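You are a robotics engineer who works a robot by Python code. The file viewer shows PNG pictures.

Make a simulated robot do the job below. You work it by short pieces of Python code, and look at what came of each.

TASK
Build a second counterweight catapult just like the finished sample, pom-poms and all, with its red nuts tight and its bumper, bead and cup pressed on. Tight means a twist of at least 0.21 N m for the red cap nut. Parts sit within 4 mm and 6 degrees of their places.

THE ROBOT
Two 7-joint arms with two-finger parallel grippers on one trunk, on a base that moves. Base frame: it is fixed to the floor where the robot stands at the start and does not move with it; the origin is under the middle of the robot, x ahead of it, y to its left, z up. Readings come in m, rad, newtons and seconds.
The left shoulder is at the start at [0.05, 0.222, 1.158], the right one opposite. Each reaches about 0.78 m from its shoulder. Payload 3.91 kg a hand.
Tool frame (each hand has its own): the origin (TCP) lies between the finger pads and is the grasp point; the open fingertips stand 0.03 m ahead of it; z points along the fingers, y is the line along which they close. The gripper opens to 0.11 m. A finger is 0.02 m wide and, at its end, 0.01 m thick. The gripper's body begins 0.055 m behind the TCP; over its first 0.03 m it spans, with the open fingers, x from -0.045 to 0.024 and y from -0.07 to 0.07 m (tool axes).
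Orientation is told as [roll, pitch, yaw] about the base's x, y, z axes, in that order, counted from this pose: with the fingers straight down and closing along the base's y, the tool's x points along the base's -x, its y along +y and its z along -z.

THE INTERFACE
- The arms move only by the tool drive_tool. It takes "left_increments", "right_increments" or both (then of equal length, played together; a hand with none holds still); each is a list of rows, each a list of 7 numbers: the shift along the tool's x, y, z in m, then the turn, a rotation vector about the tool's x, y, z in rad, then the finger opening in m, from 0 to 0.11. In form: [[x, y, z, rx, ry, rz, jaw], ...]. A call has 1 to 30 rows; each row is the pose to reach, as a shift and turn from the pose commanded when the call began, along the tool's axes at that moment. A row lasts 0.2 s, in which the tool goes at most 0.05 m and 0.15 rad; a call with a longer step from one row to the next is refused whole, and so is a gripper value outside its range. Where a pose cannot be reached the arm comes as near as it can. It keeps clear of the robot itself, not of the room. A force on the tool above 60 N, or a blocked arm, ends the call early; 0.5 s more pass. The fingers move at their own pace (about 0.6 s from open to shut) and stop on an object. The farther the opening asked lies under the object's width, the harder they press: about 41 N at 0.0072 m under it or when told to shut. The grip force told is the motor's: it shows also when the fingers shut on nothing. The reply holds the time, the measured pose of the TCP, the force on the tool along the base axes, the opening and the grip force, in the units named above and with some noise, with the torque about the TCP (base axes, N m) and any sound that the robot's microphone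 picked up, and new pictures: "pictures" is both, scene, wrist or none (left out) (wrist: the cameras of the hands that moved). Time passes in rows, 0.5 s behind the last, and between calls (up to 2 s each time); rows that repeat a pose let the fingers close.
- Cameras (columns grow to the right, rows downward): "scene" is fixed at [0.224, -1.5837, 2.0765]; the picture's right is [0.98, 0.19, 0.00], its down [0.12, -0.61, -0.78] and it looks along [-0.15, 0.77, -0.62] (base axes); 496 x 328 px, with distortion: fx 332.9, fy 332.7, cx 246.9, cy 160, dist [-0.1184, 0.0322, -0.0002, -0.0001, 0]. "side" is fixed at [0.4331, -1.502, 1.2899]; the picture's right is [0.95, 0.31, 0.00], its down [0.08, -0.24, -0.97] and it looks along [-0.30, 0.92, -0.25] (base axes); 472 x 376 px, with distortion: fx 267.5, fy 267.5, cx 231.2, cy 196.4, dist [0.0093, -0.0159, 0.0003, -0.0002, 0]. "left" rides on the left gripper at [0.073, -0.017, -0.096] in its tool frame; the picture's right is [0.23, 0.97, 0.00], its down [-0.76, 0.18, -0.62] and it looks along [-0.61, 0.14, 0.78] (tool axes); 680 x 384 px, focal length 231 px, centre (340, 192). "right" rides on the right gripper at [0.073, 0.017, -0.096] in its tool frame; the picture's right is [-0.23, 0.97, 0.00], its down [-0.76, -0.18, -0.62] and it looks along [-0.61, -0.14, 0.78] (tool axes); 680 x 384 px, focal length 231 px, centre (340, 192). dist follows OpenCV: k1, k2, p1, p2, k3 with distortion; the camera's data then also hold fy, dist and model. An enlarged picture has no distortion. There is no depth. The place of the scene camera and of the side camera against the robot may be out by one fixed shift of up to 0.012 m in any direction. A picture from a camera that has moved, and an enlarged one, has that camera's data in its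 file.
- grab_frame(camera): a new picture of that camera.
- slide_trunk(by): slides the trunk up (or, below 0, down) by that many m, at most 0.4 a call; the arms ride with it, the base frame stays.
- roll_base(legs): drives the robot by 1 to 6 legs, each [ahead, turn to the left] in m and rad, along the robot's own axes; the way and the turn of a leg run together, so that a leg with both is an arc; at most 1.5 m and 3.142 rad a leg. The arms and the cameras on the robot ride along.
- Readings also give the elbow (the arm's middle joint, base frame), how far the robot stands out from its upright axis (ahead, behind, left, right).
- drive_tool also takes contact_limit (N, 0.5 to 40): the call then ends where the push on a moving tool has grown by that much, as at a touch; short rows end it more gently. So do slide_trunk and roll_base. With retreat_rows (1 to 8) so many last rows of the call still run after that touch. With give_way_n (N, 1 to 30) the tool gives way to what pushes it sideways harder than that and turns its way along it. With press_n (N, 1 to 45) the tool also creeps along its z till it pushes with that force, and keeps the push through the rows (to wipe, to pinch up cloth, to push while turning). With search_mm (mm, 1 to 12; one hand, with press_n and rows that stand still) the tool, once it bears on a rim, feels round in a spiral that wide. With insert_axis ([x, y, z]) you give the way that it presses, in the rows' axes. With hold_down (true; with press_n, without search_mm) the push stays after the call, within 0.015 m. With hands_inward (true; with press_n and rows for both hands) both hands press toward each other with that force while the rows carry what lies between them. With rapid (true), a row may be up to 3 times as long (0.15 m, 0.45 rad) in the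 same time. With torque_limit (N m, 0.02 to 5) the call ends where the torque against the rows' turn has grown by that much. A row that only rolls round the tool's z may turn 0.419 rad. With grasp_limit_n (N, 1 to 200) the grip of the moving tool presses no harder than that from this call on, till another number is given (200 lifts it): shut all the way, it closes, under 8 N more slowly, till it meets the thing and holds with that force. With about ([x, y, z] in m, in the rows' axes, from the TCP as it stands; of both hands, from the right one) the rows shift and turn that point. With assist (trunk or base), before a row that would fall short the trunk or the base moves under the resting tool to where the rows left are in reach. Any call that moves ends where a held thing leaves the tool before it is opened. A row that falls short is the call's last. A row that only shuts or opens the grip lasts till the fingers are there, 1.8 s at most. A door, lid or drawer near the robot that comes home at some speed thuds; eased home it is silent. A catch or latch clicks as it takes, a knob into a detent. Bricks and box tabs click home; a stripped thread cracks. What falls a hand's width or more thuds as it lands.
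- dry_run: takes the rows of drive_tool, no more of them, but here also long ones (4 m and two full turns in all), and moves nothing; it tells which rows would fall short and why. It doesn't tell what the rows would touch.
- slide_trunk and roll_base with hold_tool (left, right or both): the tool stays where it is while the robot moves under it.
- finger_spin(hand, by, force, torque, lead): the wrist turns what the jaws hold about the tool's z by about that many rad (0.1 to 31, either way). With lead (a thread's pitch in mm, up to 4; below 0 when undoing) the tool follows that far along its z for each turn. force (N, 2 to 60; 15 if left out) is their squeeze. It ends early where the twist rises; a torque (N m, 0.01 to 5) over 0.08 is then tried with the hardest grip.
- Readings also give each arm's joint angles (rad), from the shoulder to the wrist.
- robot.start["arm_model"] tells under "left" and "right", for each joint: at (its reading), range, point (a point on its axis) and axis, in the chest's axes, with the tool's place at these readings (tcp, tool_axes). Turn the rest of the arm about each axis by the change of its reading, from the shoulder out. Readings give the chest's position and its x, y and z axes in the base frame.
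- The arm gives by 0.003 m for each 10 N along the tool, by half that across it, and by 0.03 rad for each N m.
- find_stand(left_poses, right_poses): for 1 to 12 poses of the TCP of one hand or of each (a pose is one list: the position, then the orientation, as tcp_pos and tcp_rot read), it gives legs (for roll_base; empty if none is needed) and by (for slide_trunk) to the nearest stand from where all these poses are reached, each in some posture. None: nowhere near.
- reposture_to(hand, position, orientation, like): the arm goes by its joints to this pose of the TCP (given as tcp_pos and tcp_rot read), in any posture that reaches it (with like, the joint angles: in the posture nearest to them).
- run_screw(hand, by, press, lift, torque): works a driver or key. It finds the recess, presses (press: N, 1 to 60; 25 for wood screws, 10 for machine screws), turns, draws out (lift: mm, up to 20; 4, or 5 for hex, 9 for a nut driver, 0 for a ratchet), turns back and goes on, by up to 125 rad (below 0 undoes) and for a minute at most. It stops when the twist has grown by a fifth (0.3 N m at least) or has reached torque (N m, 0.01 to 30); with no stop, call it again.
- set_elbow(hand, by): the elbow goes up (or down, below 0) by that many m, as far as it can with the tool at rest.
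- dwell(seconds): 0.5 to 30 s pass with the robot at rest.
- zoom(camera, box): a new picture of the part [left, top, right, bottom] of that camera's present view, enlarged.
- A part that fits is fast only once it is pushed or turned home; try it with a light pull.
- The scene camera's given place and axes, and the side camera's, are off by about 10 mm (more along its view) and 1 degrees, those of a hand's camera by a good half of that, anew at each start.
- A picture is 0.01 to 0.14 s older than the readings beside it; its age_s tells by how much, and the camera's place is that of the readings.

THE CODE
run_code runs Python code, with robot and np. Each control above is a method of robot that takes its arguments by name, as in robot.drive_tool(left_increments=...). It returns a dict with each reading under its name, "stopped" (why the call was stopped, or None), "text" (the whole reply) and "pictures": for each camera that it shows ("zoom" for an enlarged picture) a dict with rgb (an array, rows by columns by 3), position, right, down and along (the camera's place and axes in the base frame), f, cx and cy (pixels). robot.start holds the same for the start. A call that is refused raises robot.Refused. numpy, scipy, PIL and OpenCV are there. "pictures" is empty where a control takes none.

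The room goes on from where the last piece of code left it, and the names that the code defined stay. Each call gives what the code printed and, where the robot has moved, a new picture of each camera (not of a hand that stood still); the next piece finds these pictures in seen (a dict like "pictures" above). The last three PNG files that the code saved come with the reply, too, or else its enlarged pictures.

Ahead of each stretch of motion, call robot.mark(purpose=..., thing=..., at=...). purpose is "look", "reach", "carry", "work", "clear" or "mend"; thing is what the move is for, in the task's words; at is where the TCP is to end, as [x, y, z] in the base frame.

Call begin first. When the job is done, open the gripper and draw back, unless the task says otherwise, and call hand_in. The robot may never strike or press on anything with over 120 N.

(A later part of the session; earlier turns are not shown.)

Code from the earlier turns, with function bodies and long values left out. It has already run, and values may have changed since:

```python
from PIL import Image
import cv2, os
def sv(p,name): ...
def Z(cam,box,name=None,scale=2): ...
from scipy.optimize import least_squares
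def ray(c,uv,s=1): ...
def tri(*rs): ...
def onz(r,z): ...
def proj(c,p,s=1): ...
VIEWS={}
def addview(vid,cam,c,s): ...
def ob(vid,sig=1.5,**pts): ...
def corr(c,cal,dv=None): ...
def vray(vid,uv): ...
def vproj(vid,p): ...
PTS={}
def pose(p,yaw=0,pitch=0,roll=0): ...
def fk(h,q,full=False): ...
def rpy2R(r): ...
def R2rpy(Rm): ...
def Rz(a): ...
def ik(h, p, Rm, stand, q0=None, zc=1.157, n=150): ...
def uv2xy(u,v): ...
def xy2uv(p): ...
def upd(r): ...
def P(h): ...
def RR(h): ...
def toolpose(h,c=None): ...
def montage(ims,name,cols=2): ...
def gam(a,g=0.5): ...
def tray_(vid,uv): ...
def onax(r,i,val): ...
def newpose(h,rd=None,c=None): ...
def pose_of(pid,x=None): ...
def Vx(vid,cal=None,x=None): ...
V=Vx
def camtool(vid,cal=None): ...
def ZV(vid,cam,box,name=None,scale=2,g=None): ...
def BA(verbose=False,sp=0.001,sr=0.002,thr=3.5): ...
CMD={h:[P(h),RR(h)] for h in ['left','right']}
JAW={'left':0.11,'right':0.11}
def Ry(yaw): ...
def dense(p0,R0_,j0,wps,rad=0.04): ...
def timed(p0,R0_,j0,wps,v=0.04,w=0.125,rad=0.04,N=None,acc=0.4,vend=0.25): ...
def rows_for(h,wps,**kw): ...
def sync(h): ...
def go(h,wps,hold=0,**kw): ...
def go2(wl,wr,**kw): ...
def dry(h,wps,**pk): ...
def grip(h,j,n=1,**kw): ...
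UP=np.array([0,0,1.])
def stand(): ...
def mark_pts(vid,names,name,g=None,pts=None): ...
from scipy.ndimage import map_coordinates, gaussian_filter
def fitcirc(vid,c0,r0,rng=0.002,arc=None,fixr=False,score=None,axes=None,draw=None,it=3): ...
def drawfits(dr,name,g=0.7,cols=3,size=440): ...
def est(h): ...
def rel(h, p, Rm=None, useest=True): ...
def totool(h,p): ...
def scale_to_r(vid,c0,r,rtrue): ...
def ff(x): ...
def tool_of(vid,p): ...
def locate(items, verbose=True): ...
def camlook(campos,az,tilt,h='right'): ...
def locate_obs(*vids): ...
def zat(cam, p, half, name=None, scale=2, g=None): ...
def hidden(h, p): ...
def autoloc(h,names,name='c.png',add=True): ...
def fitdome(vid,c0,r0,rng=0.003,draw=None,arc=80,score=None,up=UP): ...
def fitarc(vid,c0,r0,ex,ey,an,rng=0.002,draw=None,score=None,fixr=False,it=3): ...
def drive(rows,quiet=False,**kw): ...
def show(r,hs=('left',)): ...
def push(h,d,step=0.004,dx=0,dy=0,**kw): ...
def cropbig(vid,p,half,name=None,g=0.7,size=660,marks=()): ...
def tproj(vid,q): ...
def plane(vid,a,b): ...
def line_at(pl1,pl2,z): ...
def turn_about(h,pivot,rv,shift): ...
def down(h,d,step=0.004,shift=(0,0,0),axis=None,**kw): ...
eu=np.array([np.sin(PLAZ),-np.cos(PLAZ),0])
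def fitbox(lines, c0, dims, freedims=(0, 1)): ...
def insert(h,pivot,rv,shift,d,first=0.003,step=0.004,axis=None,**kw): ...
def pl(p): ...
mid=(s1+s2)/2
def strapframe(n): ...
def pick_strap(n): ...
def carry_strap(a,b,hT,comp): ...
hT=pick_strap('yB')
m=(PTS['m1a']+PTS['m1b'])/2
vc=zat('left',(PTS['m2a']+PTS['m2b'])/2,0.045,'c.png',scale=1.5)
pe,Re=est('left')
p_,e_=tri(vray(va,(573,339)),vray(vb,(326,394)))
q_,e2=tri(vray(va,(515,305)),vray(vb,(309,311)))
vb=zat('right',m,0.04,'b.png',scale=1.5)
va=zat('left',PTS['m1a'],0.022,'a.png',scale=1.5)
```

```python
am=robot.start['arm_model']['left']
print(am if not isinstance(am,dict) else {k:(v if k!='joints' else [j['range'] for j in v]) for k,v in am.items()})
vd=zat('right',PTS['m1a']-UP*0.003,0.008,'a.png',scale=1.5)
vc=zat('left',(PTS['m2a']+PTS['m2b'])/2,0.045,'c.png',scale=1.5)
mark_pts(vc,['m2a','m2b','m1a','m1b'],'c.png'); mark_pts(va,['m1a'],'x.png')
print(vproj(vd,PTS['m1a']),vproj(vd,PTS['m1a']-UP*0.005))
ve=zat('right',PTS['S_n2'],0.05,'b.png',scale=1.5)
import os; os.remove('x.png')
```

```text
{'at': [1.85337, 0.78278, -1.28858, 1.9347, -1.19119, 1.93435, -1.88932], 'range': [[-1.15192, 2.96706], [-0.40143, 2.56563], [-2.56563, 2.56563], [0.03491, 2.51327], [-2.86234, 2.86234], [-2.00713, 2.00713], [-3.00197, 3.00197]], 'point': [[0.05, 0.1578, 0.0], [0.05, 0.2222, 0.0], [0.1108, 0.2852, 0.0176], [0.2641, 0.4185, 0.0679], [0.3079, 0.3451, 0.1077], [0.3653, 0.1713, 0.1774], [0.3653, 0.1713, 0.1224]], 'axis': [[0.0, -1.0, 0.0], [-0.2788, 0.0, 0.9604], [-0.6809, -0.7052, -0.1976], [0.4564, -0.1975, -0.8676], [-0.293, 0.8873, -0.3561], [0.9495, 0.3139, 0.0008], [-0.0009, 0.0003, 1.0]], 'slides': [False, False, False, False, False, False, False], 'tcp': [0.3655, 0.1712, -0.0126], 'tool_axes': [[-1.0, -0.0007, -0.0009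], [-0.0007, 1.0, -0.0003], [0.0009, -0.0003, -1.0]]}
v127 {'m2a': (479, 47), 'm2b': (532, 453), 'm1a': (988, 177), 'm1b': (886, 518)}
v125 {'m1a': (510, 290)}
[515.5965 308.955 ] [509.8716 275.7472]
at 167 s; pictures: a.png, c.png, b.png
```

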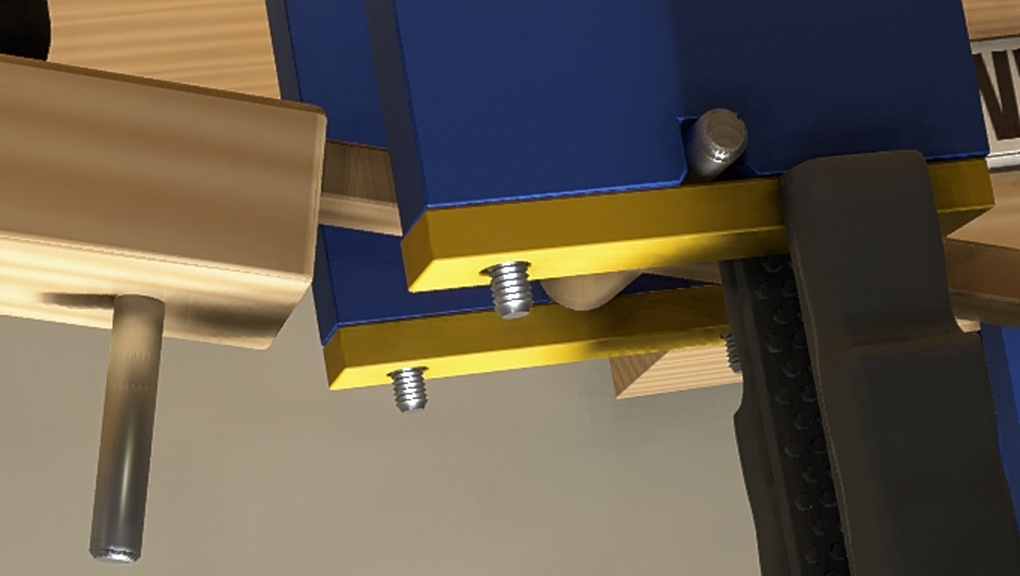

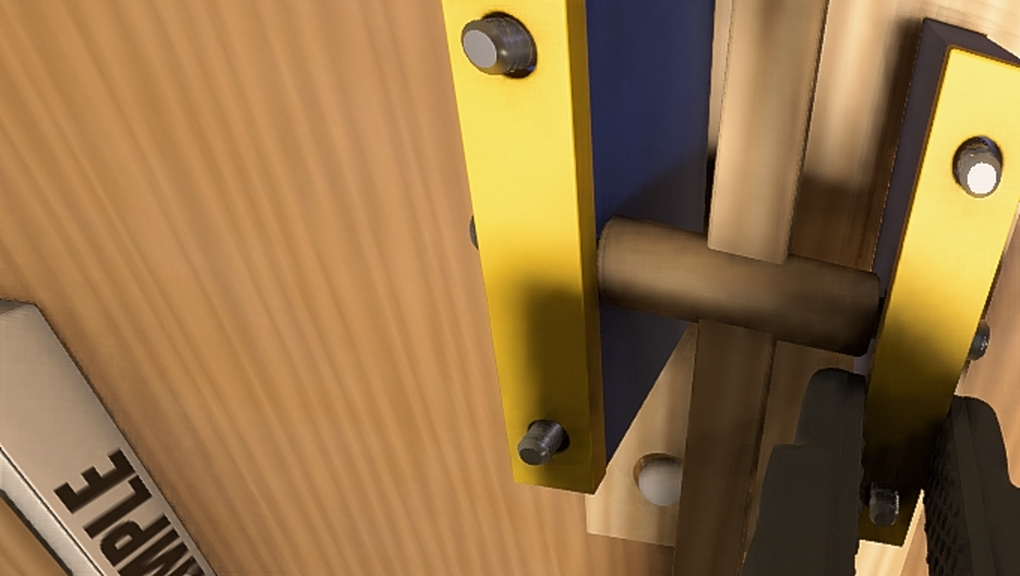

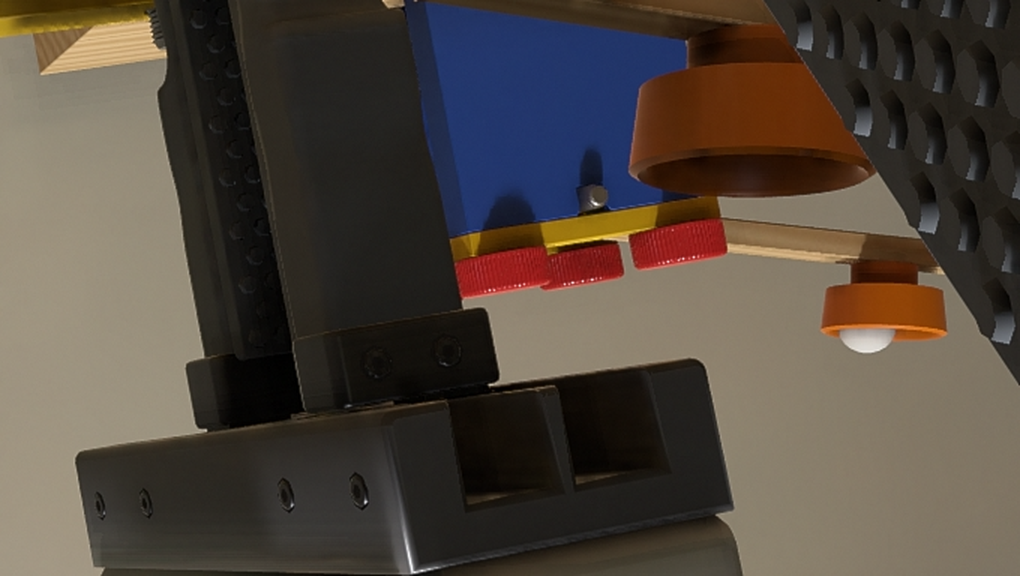

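```python
ob(vc,m2a=(480,48),m2b=(532,454)); locate_obs(vc)
for n,uv in dict(m1a=(982,178),m1b=(883,517)).items(): print(n,((onz(vray(vc,uv),0.98)-PTS[n])*1e3).round(2))
print(tri(vray(vc,(982,178)),vray(vd,(513,313))),PTS['m1a'])
def onplane(r,n,d):
    o,v=r; return o+v*(d-n@o)/(n@v)
for uv in [(712,246),(785,262),(699,320),(774,338),(690,500)]:
    print(uv,[pl(onz(vray(vc,uv),z)) for z in (0.962,0.968)])
for uv,u in [((745,240),-0.005),((1020,285),-0.005),((745,293),-0.005),((1020,335),-0.005),((745,318),0.005),((1020,357),0.005)]:
    p=onplane(vray(vb,uv),eu,eu@mid+u); print(uv,pl(p),p[2].round(4))
print([pl(PTS[k]) for k in ['m1a','m1b','m2a','m2b']])
```

```text
l61 est-read [ 0.1 -0.  -0.  -0.1 -0.   0.2] res px [-0.3  0.1  0.4 -0.1]
m1a [ 0.92  0.35 -0.  ]
m1b [ 0.72 -0.24  0.03]
(array([ 0.6279, -0.3502,  0.9803]), [0.0002, 0.0002]) [ 0.6269 -0.3504  0.98  ]
(712, 246) [array([ 6.9, -7.8, 86.5]), array([ 5.8, -9.9, 92.5])]
(785, 262) [array([-6. , -7.8, 86.5]), array([ -6.4, -10. ,  92.5])]
(699, 320) [array([ 8.5,  6.6, 86.5]), array([ 7.3,  3.7, 92.5])]
(774, 338) [array([-5.7,  7.1, 86.5]), array([-6.2,  4.2, 92.5])]
(690, 500) [array([ 8.4, 50.6, 86.5]), array([ 7.2, 45.6, 92.5])]
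(745, 240) [-5.  55.8 94.2] 0.9697
(1020, 285) [ -5.  106.7 107.4] 0.9829
(745, 293) [ -5.   53.9 103.3] 0.9788
(1020, 335) [ -5.  104.8 116.2] 0.9917
(745, 318) [  5.   58.7 105.5] 0.9811
(1020, 357) [  5.  111.1 118.5] 0.994
[array([-34.1, -32.4, 104.5]), array([-33.4,  31.8, 104.4]), array([ 34. , -32.5, 104.4]), array([ 33.7,  31.1, 104.5])]
at 167 s; pictures: none, as the robot has not moved
```

```python
PTS['m1a']=np.array([0.6278,-0.3502,0.980]); PTS['m1b']=np.array([0.6196,-0.2870,0.980])
robot.mark(purpose='clear',thing='yellow strap',at=[0.621,-0.299,1.06])
r=grip('left',0.023,pictures='none',quiet=True)
YN=1.70
def to_tray(n,jaw,thing,zh=0.925,yaw=YN,j0=None,zg=0.883,first=0.03):
    p0=CMD['left'][0]; g=PTS[n]; j0=JAW['left'] if j0 is None else j0
    robot.mark(purpose='reach',thing=thing,at=[g[0],g[1],zg])
    ym=-0.11; xm=p0[0]+(g[0]-p0[0])*0.55
    wl=[(p0+UP*first,None,j0),([p0[0],p0[1]+0.01,1.095],None,j0),([xm,ym,1.095],Ry(yaw),jaw),([g[0],g[1]-0.012,0.99],None,jaw),([g[0],g[1],zh],None,jaw)]
    return go('left',wl,rad=0.03,v=0.045,hold=1,vend=0.15,pictures='none')
r=to_tray('n2',0.045,'red nut')
dr=[]; v=zat('left',PTS['n2'],0.025,'a.png',scale=1.5); c0,rr,e=fitcirc(v,PTS['n2'],0.015,rng=0.003,draw=dr); print((c0-PTS['n2'])*1e3,rr,e); drawfits(dr,'c.png')
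```

```text
t 171.2 stopped None
  left [0.745  0.0119 0.9251] [0.001 0.002 1.702] F [-0.4, -0.2, -0.3] T [0.01, 0.0, 0.02] w 0.0454 g 0.1 q [1.314, 1.216, -1.499, 1.52, -1.651, 1.396, -0.67]
  meas-cmd [ 0.2 -1.7  0.1] [-2.1  0.7  2. ] chest z 1.1968
[ 1.385 -0.045  0.   ] 0.014865923115610464 0.125002749812992
at 171 s; pictures: scene, left, side, a.png, c.png
```

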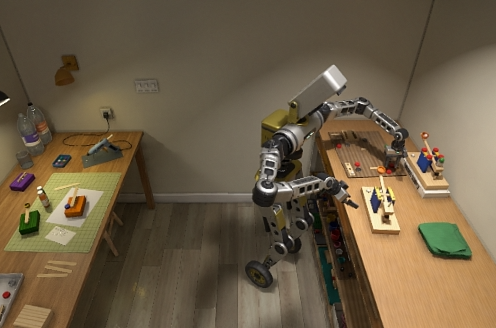

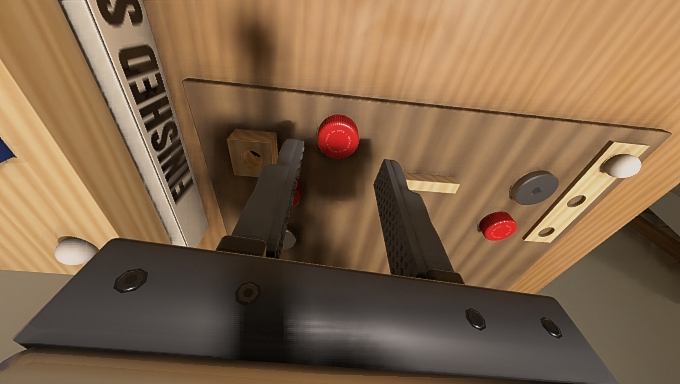

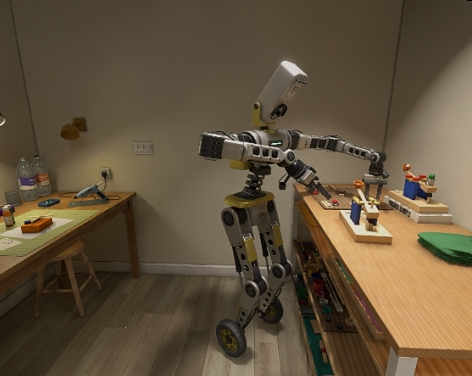

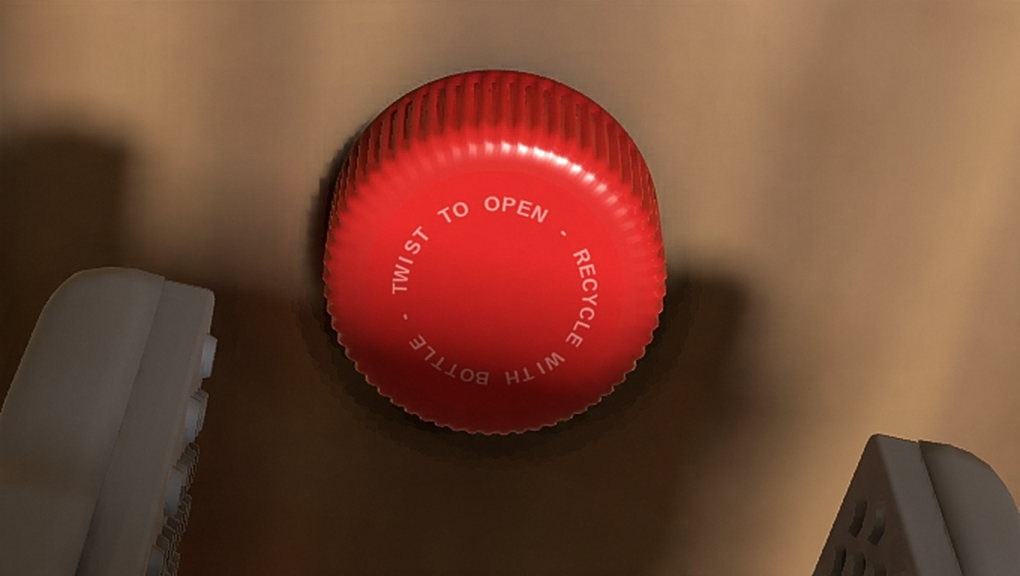

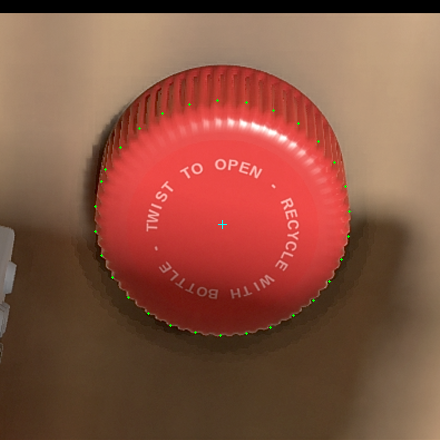

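```python
def rectify(vid,c0,half,n=400,ex=np.array([1.,0,0]),ey=np.array([0,1.,0])):
    t=np.linspace(-half,half,n); X,Y=np.meshgrid(t,t); Q=np.array(c0)+X[...,None]*ex+Y[...,None]*ey
    uv=proj(V(vid),Q.reshape(-1,3),1); img=VIEWS[vid]['c']['rgb'].astype(float)
    return np.stack([map_coordinates(img[...,ch],[uv[:,1],uv[:,0]],order=1,mode='nearest') for ch in range(3)],-1).reshape(n,n,3),X,Y
from scipy.ndimage import grey_opening
from scipy.optimize import minimize
def nutfit(vid,c0,name='c.png',ex=np.array([1.,0,0]),ey=np.array([0,1.,0])):
    c0=np.array(c0,float)
    for it in range(3):
        im,X,Y=rectify(vid,c0,0.017,400,ex,ey); g=gaussian_filter(im[...,1],0.8); th=g-grey_opening(g,size=(13,13)); th/= (gaussian_filter(im[...,0],6)+20)
        Rr=np.hypot(X,Y); red=gaussian_filter(im[...,0]-1.25*im[...,1],4)>8
        reg=(Rr>0.0048+0.0006*it)&(Rr<0.0112-0.0006*it)&red
        mk=reg&(th>0.45*np.percentile(th[reg],98)); x,y=X[mk],Y[mk]
        s=least_squares(lambda q:(np.hypot(x-q[0],y-q[1])-q[2])*1e3,[0,0,0.008],loss='soft_l1',f_scale=1.0,x_scale=1e-3)
        cc=c0.copy(); c0=c0+ex*s.x[0]+ey*s.x[1]
    o=im.astype(np.uint8).copy(); o[mk]=(255,255,255); k=399/0.034
    for rr in (s.x[2]-0.0009,s.x[2]+0.0009,0.015): cv2.circle(o,(int(round((199.5+s.x[0]*k)*16)),int(round((199.5+s.x[1]*k)*16))),int(rr*k*16),(0,255,0),1,cv2.LINE_AA,4)
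    if name: Image.fromarray(o[::-1]).save(name)
    return c0,s.x[2],float(np.std(s.fun))
cn,rr,e=nutfit(v,c0); print((cn-PTS['n2'])*1e3,rr,e,totool('left',cn))
dr=[]
print('bottom near',[(np.round((a-[*PTS['n2'][:2],0.8475])*1e3,2),b,c) for a,b,c in [fitcirc(v,[*c0[:2],0.8475],0.015,arc=(110,250),draw=dr,score=(-1,2,0))]])
print('top far',[(np.round((a-[*PTS['n2'][:2],0.8592])*1e3,2),b,c) for a,b,c in [fitcirc(v,[*c0[:2],0.8592],0.015,arc=(-85,85),draw=dr,score=(-1,1,0))]])
drawfits(dr,'b.png')
```

```text
[1.0791 0.7859 0.    ] 0.008317396623006073 0.37868558645758255 [-0.0025 -0.0013  0.0643]
bottom near [(array([0.93, 1.03, 0.  ]), np.float64(0.015112240585544673), 0.011407639745990949)]
top far [(array([1.07, 0.59, 0.  ]), np.float64(0.01485575044296577), 0.0620890195560074)]
at 171 s; pictures: c.png, b.png
```

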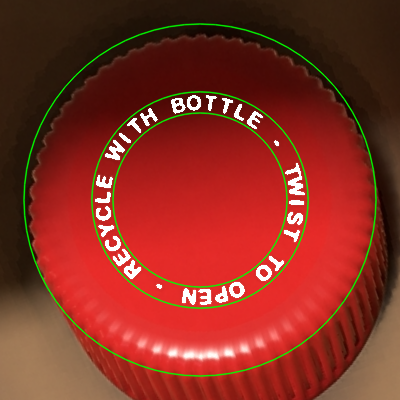

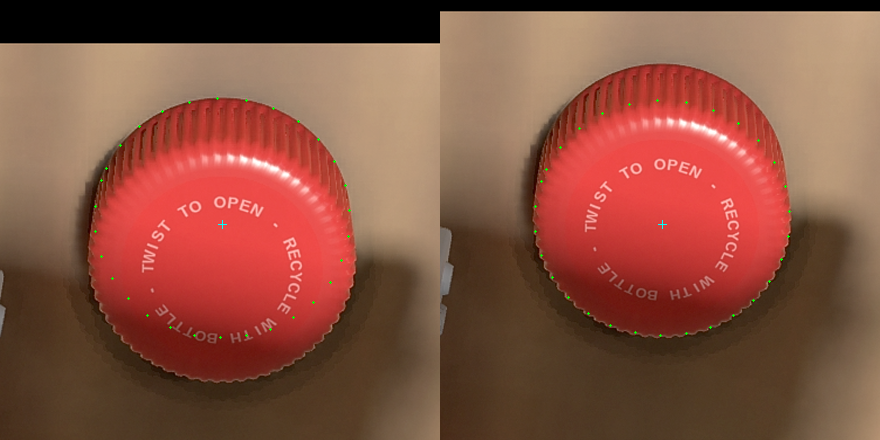

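```python
def pick_nut(cn,zg=0.883,lim=30):
    p,Q=rel('left',[cn[0],cn[1],zg],Ry(YN))
    r=go('left',[(p+UP*0.022,Q,0.042),(p,Q,0.040)],v=0.02,pictures='none')
    v=zat('left',cn,0.022); c1,rr,e=nutfit(v,cn,name=None); t=totool('left',c1); print('open',(t*1e3).round(2),rr,e)
    dx=t[0] if abs(t[0])>0.0004 else 0
    r=drive({'left':[[dx,0,0,0,0,0,0.036],[dx,0,0,0,0,0,0.0]]} if dx else {'left':[[0,0,0,0,0,0,0.]]},grasp_limit_n=lim,pictures='none')
    if r['left_gripper_width']>0.031: r=grip('left',0.0,pictures='none')
    v=zat('left',cn,0.022,'a.png',scale=1.5); c1,rr,e=nutfit(v,c1); t=totool('left',c1); print('held',(t*1e3).round(2),rr,e)
    return t
nT=pick_nut(cn)
```

```text
t 172.7 stopped None
  left [0.7442 0.0151 0.8841] [0.    0.    1.695] F [0.6, -0.3, 0.2] T [0.01, -0.03, 0.02] w 0.0407 g 0.0 q [1.234, 1.189, -1.522, 1.466, -1.67, 1.295, -0.695]
  meas-cmd [-1.5 -1.   1.2] [-2.1  0.7 -3. ] chest z 1.1968
open [ 0.8  -0.34 23.3 ] 0.00837302316995408 0.37878591554799224
t 174.1 stopped None
  left [0.7445 0.0136 0.8851] [0.    0.    1.695] F [-0.4, 0.1, -0.4] T [-0.01, -0.02, -0.01] w 0.0292 g 24.5 q [1.236, 1.187, -1.522, 1.468, -1.67, 1.299, -0.691]
  meas-cmd [-1.3 -1.7  2.2] [-2.1  0.7 -3. ] chest z 1.1968
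held [-0.34  0.1  24.3 ] 0.00838202184177559 0.3764506024652468
at 174 s; pictures: scene, left, side, a.png, c.png
```

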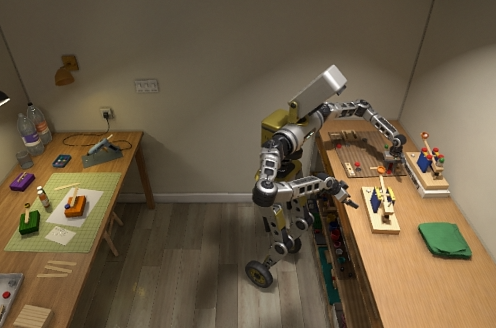

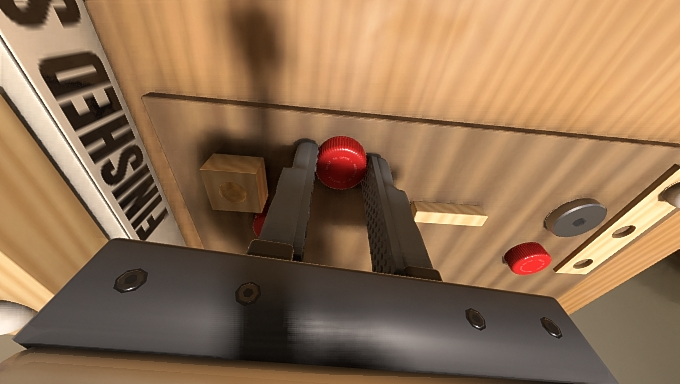

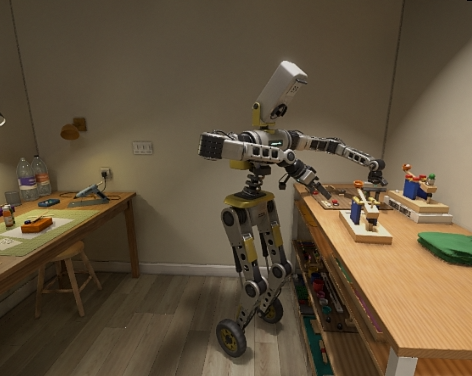

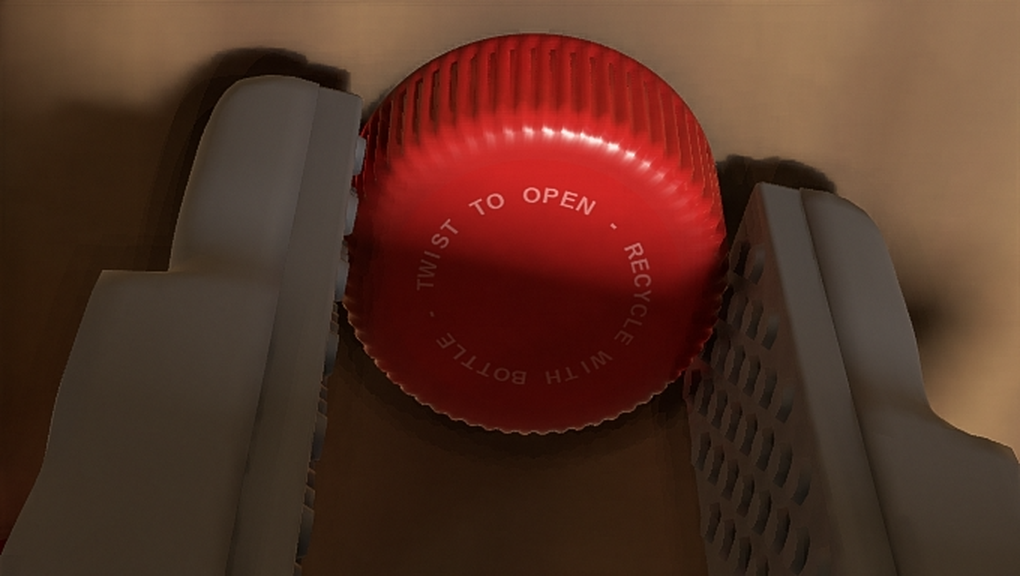

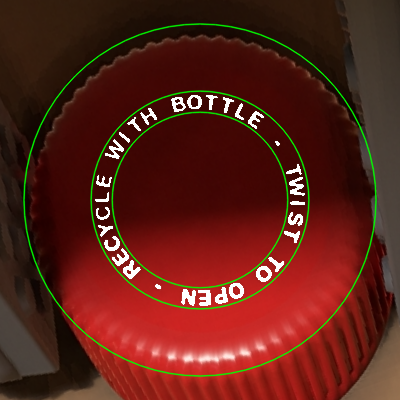

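```python
nT=np.array([0.0001,0.0,0.0235])
def carry_nut(st,nT,comp=(0,0,0),yaw=YN,gap=0.003):
    Qn=Ry(yaw); tg=PTS[st]+UP*gap-Qn@(nT+[0,0,0.0134])+np.array(comp); p0=CMD['left'][0]
    ym=max(-0.10,min(p0[1]-0.05,-0.07))
    wl=[(p0+UP*0.08,None),([p0[0]+(tg[0]-p0[0])*0.5,ym,1.095],Qn),([tg[0],tg[1]+0.02,1.10],None),(tg+UP*0.02,None),(tg,None)]
    robot.mark(purpose='carry',thing='red nut',at=(tg-UP*0.005).tolist())
    return go('left',wl,rad=0.03,v=0.045,hold=1,vend=0.1,pictures='none')
r=carry_nut('m2a',nT)
def look_stud(st):
    vb=zat('right',PTS[st],0.03,'b.png',scale=1.5)
    vc=zat('left',np.mean([PTS[k] for k in ['m1a','m1b','m2a','m2b']],0),0.05,'c.png',scale=1.5)
    mark_pts(vb,['m2a','m2b','m1a','m1b'],'b.png'); mark_pts(vc,['m2a','m2b','m1a','m1b'],'c.png',g=0.8)
    return vb,vc
vb,vc=look_stud('m2a')
```

```text
t 177.6 stopped None
  left [ 0.6927 -0.3414  1.0214] [0.    0.    1.695] F [0.0, 0.1, 1.1] T [-0.01, 0.02, 0.02] w 0.0292 g 24.5 q [1.548, 0.267, -1.471, 1.075, -1.634, 1.642, -0.178]
  meas-cmd [-1.7 -0.2  1.6] [ 0.  0. -5.] chest z 1.1946
v132 {'m2a': (511, 291), 'm2b': (842, 251), 'm1a': (613, 194), 'm1b': (1006, 151)}
v133 {'m2a': (361, 90), 'm2b': (289, 381), 'm1a': (773, 174), 'm1b': (619, 434)}
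at 178 s; pictures: scene, left, side, b.png, c.png
```

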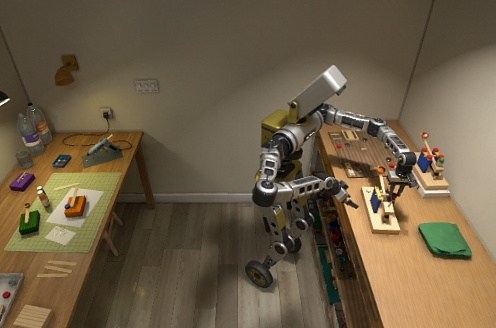

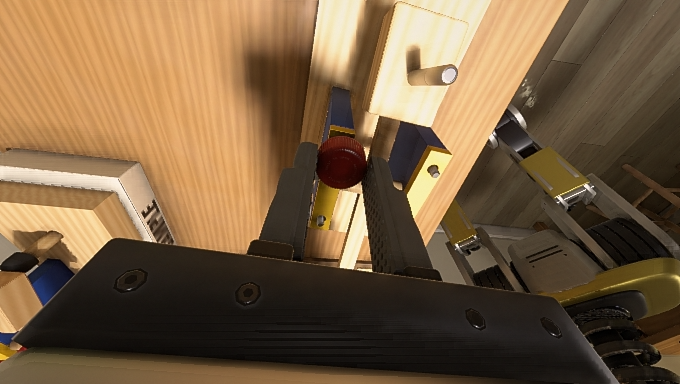

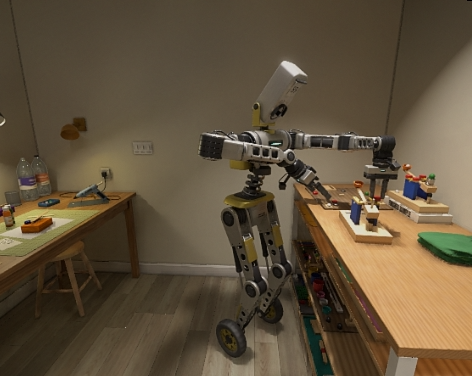

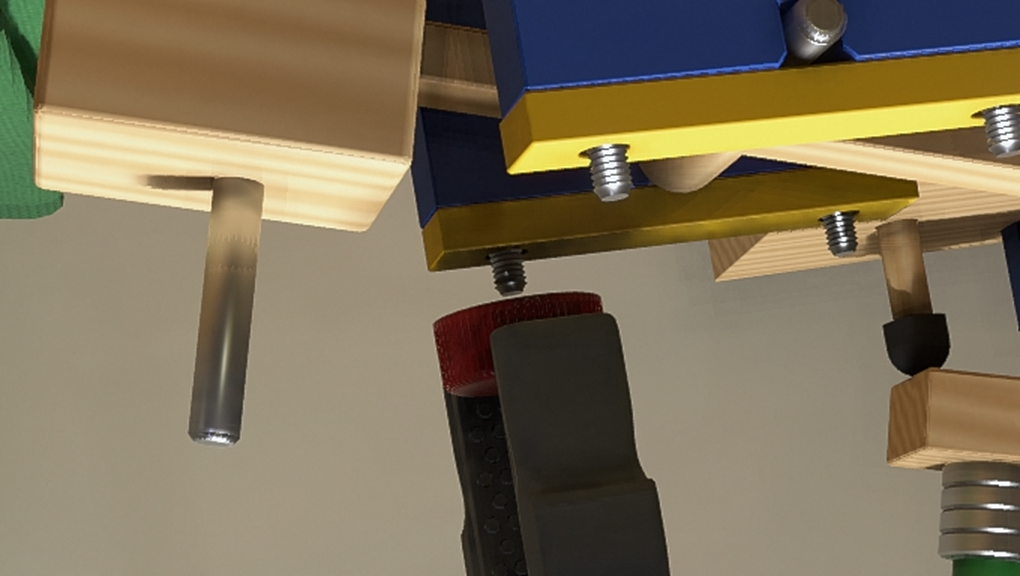

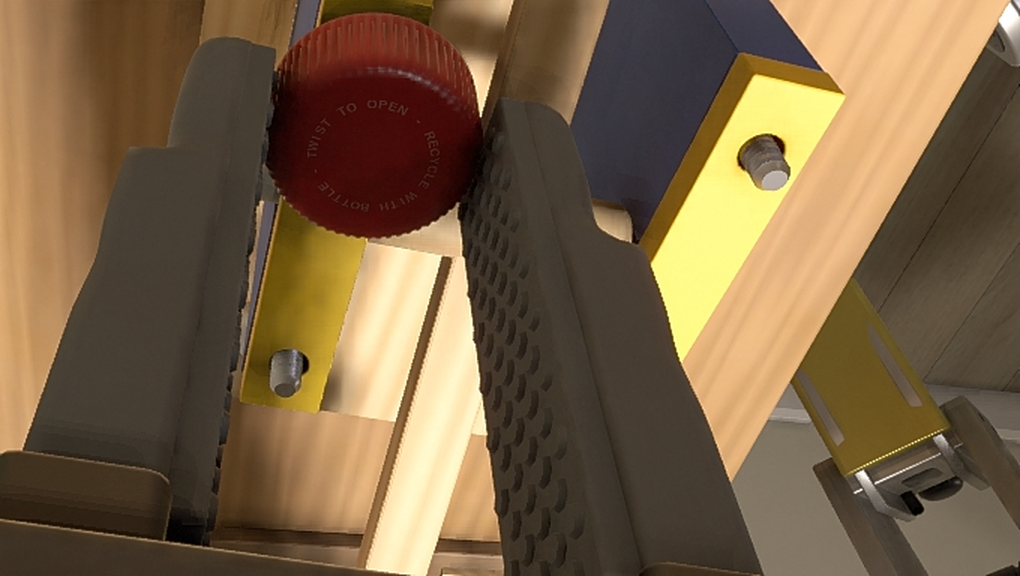

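```python
ob(vc,m2b=(286,390),m1a=(774,180)); locate_obs(vc)
pe,Re=est('left'); print(pe,R2rpy(Re))
nb=pe+Re@(nT+[0,0,0.0134]); print('left est',((nb-PTS['m2a'])*1e3).round(2))
dr=[]; c1,rr,e=fitcirc(vb,nb,0.015,arc=[(95,150),(205,265)],fixr=True,draw=dr); print(((c1-PTS['m2a'])*1e3).round(2),rr,e)
def rim_side(vb,nb,a,b):
    # lateral offset of the nut's axis from its two outline points at the bottom rim
    d=(vray(vb,a)[1]+vray(vb,b)[1]); d/=np.linalg.norm(d); o=vray(vb,a)[0]
    n=np.cross(d,UP); n/=np.linalg.norm(n); t=((nb-o)*[1,1,0])@d/(d[:2]@d[:2]); return n,o+d*t
n_,c_=rim_side(vb,nb,(434,325),(602,298)); print(n_,c_,'nut-stud along n',(c_-PTS['m2a'])@n_*1e3,'left says',(nb-PTS['m2a'])@n_*1e3)
vp=zat('left',[0.667,-0.40,1.007],0.02,'a.png',scale=1.5); print(vp)
drawfits(dr,'b.png')
```

```text
l65 est-read [-0.4 -0.3 -1.7 -0.3  0.1 -0.2] res px [ 0.3 -1.2 -0.1  0.7]
[ 0.6923 -0.3417  1.0197] [0.0002 0.0003 1.6948]
left est [-2.1  -0.5   2.81]
[-3.35 -0.86  2.81] 0.015 0.5357157483349906
[ 0.3824 -0.924   0.    ] [ 0.6922 -0.3415  0.9842] nut-stud along n -0.5937286237679137 left says -0.3392509030449895
v134
at 178 s; pictures: a.png, b.png
```

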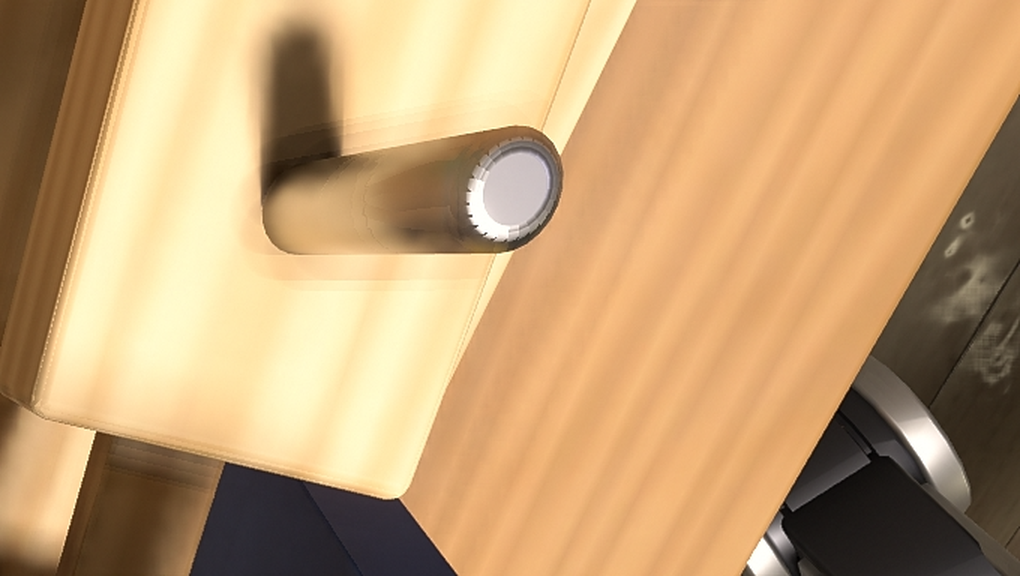

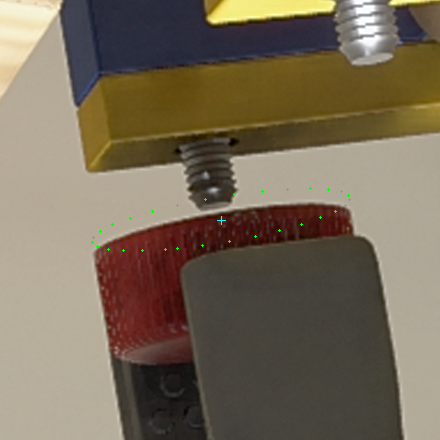

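```python
pp,e=tri(vray(vp,(517,188)),vray(vb,(214,438))); print('pin top',pp,e,pl(pp)); PTS['pintop']=pp
robot.mark(purpose='carry',thing='red nut',at=[0.6944,-0.3413,1.014])
r=insert('left',pe,[0,0,0],np.array([0.0021,0.0003,0]),0.012,first=0.0015,step=0.0015,contact_limit=3,pictures='none')
vb,vc=look_stud('m2a')
```

```text
pin top [ 0.6687 -0.405   1.0035] [0.0004, 0.0004] [ -0.1 -92.2 128. ]
t 179.9 stopped stopped in row 9 (left hand): the force on the tool changed by as much as was asked; the commanded pose now lies on the row's line, as far along as the tool got
  left [ 0.6938 -0.3412  1.013 ] [0.    0.    1.695] F [0.3, 0.6, 0.1] T [0.04, 0.01, 0.02] w 0.0292 g 24.3 q [1.538, 0.265, -1.477, 1.066, -1.641, 1.63, -0.187]
  meas-cmd [-2.7 -0.3  1.6] [ 0.  0. -5.] chest z 1.1945
v135 {'m2a': (511, 291), 'm2b': (842, 251), 'm1a': (613, 194), 'm1b': (1006, 151)}
v136 {'m2a': (364, 96), 'm2b': (290, 381), 'm1a': (778, 178), 'm1b': (619, 431)}
at 180 s; pictures: scene, left, side, b.png, c.png
```

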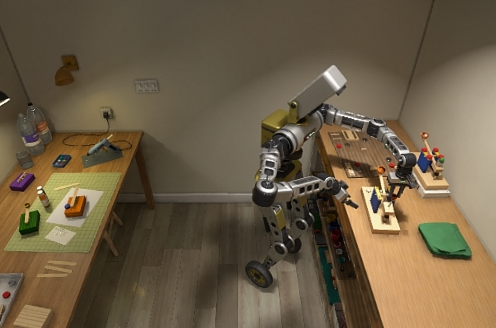

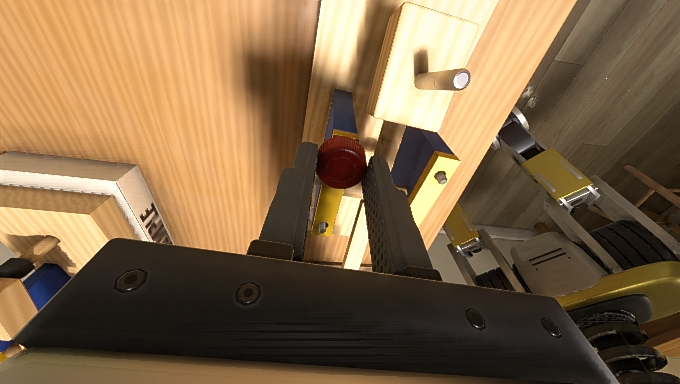

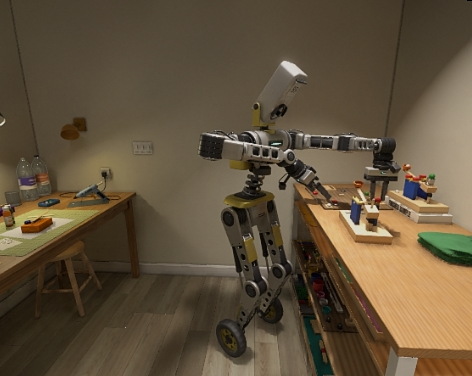

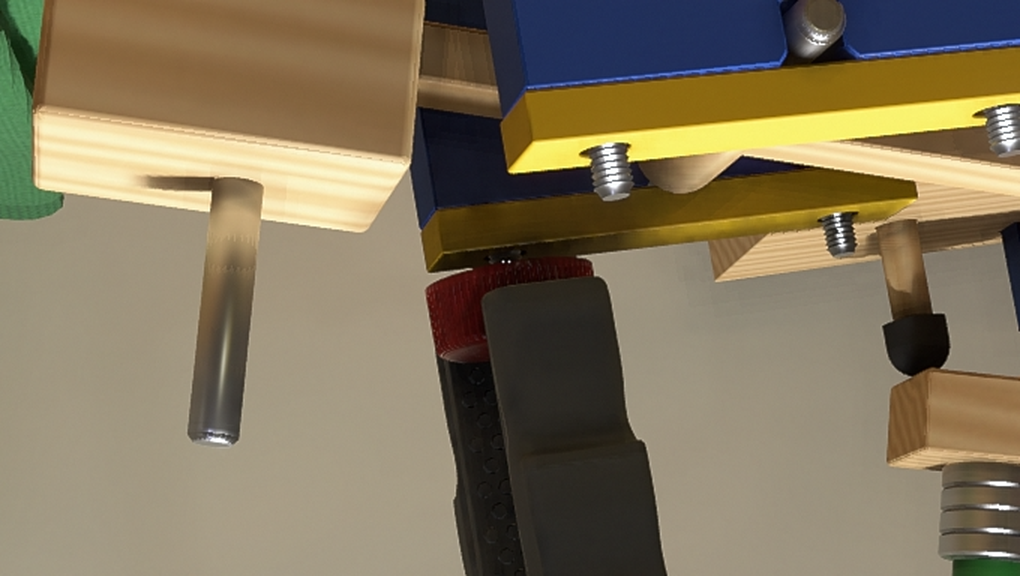

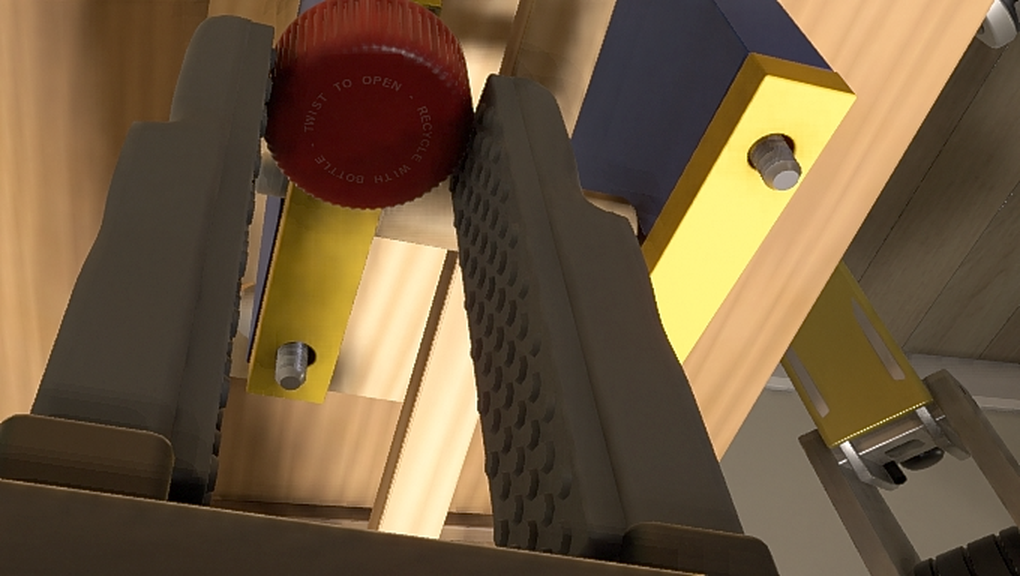

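```python
robot.mark(purpose='work',thing='red nut',at=[0.6944,-0.3413,1.010])
r=upd(robot.finger_spin(hand='left',by=6.3,force=15,torque=0.28,lead=1.25)); show(r); print(r['text'][:600])
vb=zat('right',PTS['m2a'],0.03,'b.png',scale=1.5); va=zat('left',PTS['m2a']+UP*0.008,0.03,'a.png',scale=1.5)
```

```text
t 206.1 stopped None
  left [ 0.6936 -0.3411  1.0128] [-0.004  0.     1.674] F [0.9, -0.1, 0.2] T [0.0, -0.03, -0.03] w 0.0454 g 0.1 q [1.543, 0.269, -1.487, 1.073, -1.635, 1.623, -0.204]
  >> ['fingers rolled: 6.301', 'strokes: 4']
time_s: 206.1
left_tcp_pos: [0.6936, -0.3411, 1.0128]
left_tcp_rot: [-0.004, 0.0, 1.674]
left_wrist_force: [0.9, -0.1, 0.2]
left_mean force: [-0.2, 0.07, -0.28]
left_wrist_torque: [0.0, -0.03, -0.03]
left_gripper_width: 0.0454
left_grip_force: 0.1
left_joint angles: [1.543, 0.269, -1.487, 1.073, -1.635, 1.623, -0.204]
left_elbow: [0.5869, -0.0723, 1.1867]
right_tcp_pos: [0.4554, -0.4428, 1.0366]
right_tcp_rot: [-0.005, -0.824, 0.529]
right_wrist_force: [-0.2, 0.0, 0.0]
right_mean force: [0.13, 0.07, 0.03]
right_wrist_torque: [0.0, 0.0, 0.01]
right_gripper_width: 0.1078
right_grip_force: 0.0
ri
at 206 s; pictures: scene, left, side, b.png, a.png
```

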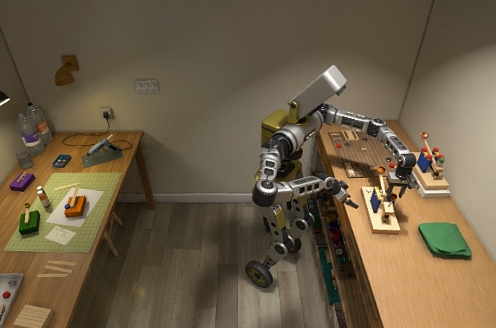

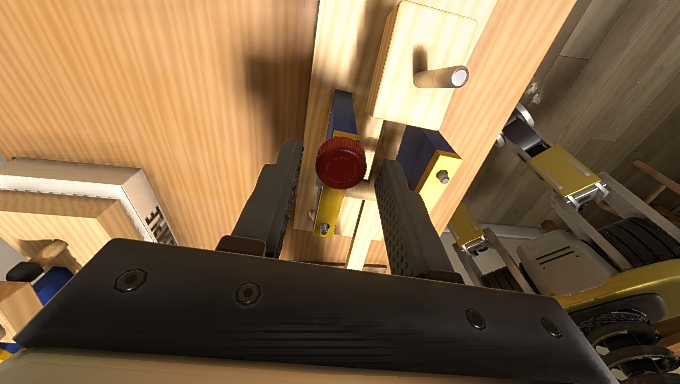

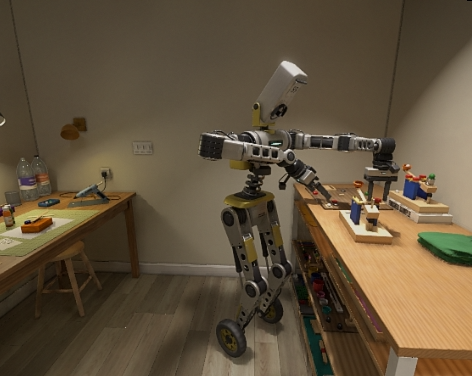

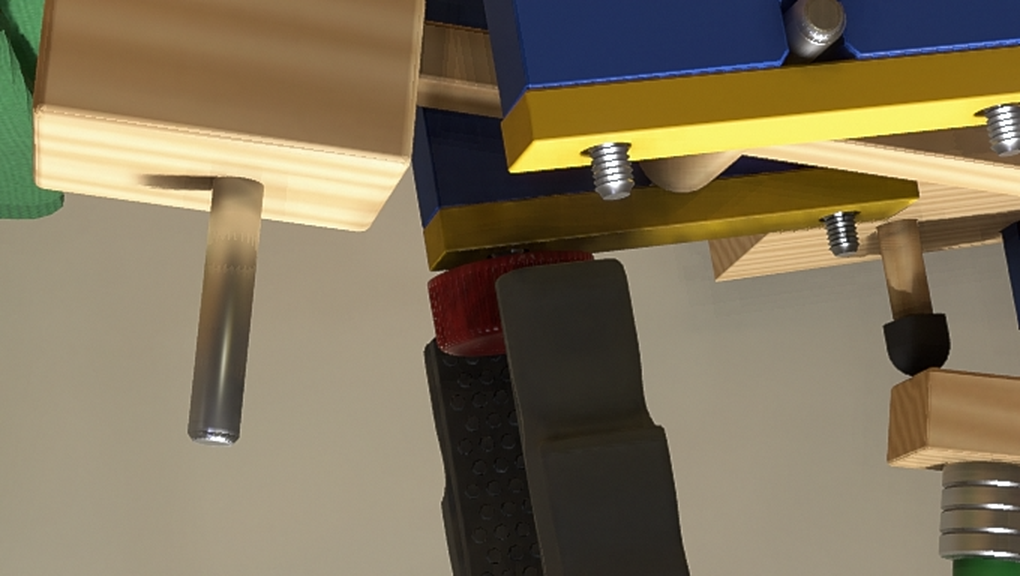

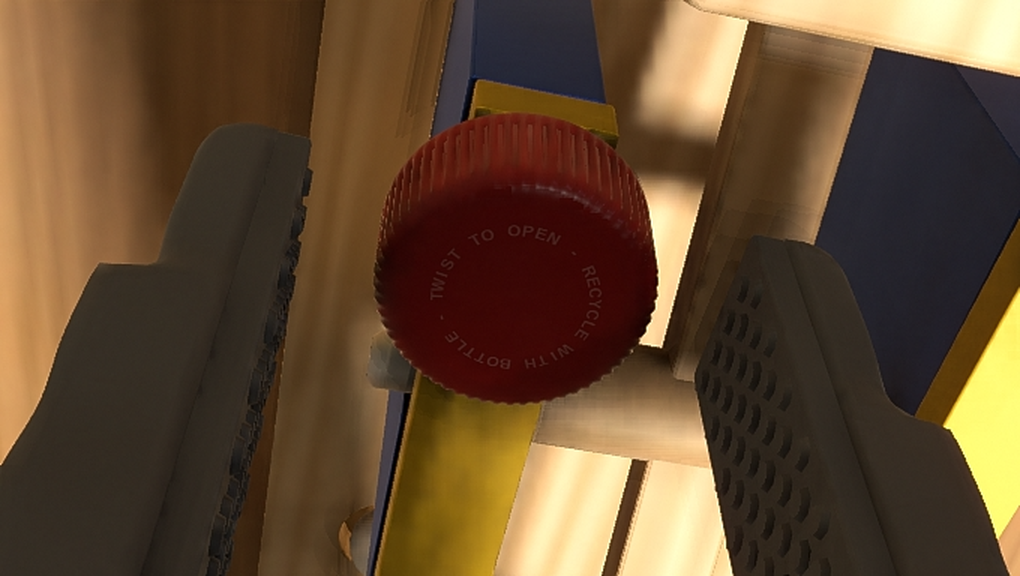

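```python
import time; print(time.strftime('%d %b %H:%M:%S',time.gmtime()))
r=upd(robot.finger_spin(hand='left',by=22,force=15,torque=0.28,lead=1.25)); show(r)
vb=zat('right',PTS['m2a'],0.03,'b.png',scale=1.5); va=zat('left',PTS['m2a']+UP*0.008,0.03,'a.png',scale=1.5)
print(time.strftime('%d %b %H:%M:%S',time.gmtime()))
```

```text
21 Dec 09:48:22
t 268.2 stopped None
  left [ 0.6946 -0.339   1.0106] [-0.002 -0.001 -0.783] F [0.0, 0.0, -0.7] T [-0.01, 0.02, 0.02] w 0.0452 g 0.1 q [1.553, 0.272, -1.517, 1.072, -1.607, 1.606, -2.665]
  >> ['fingers rolled: 18.151', 'strokes: 7']
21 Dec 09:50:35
at 268 s; pictures: scene, left, side, b.png, a.png
```

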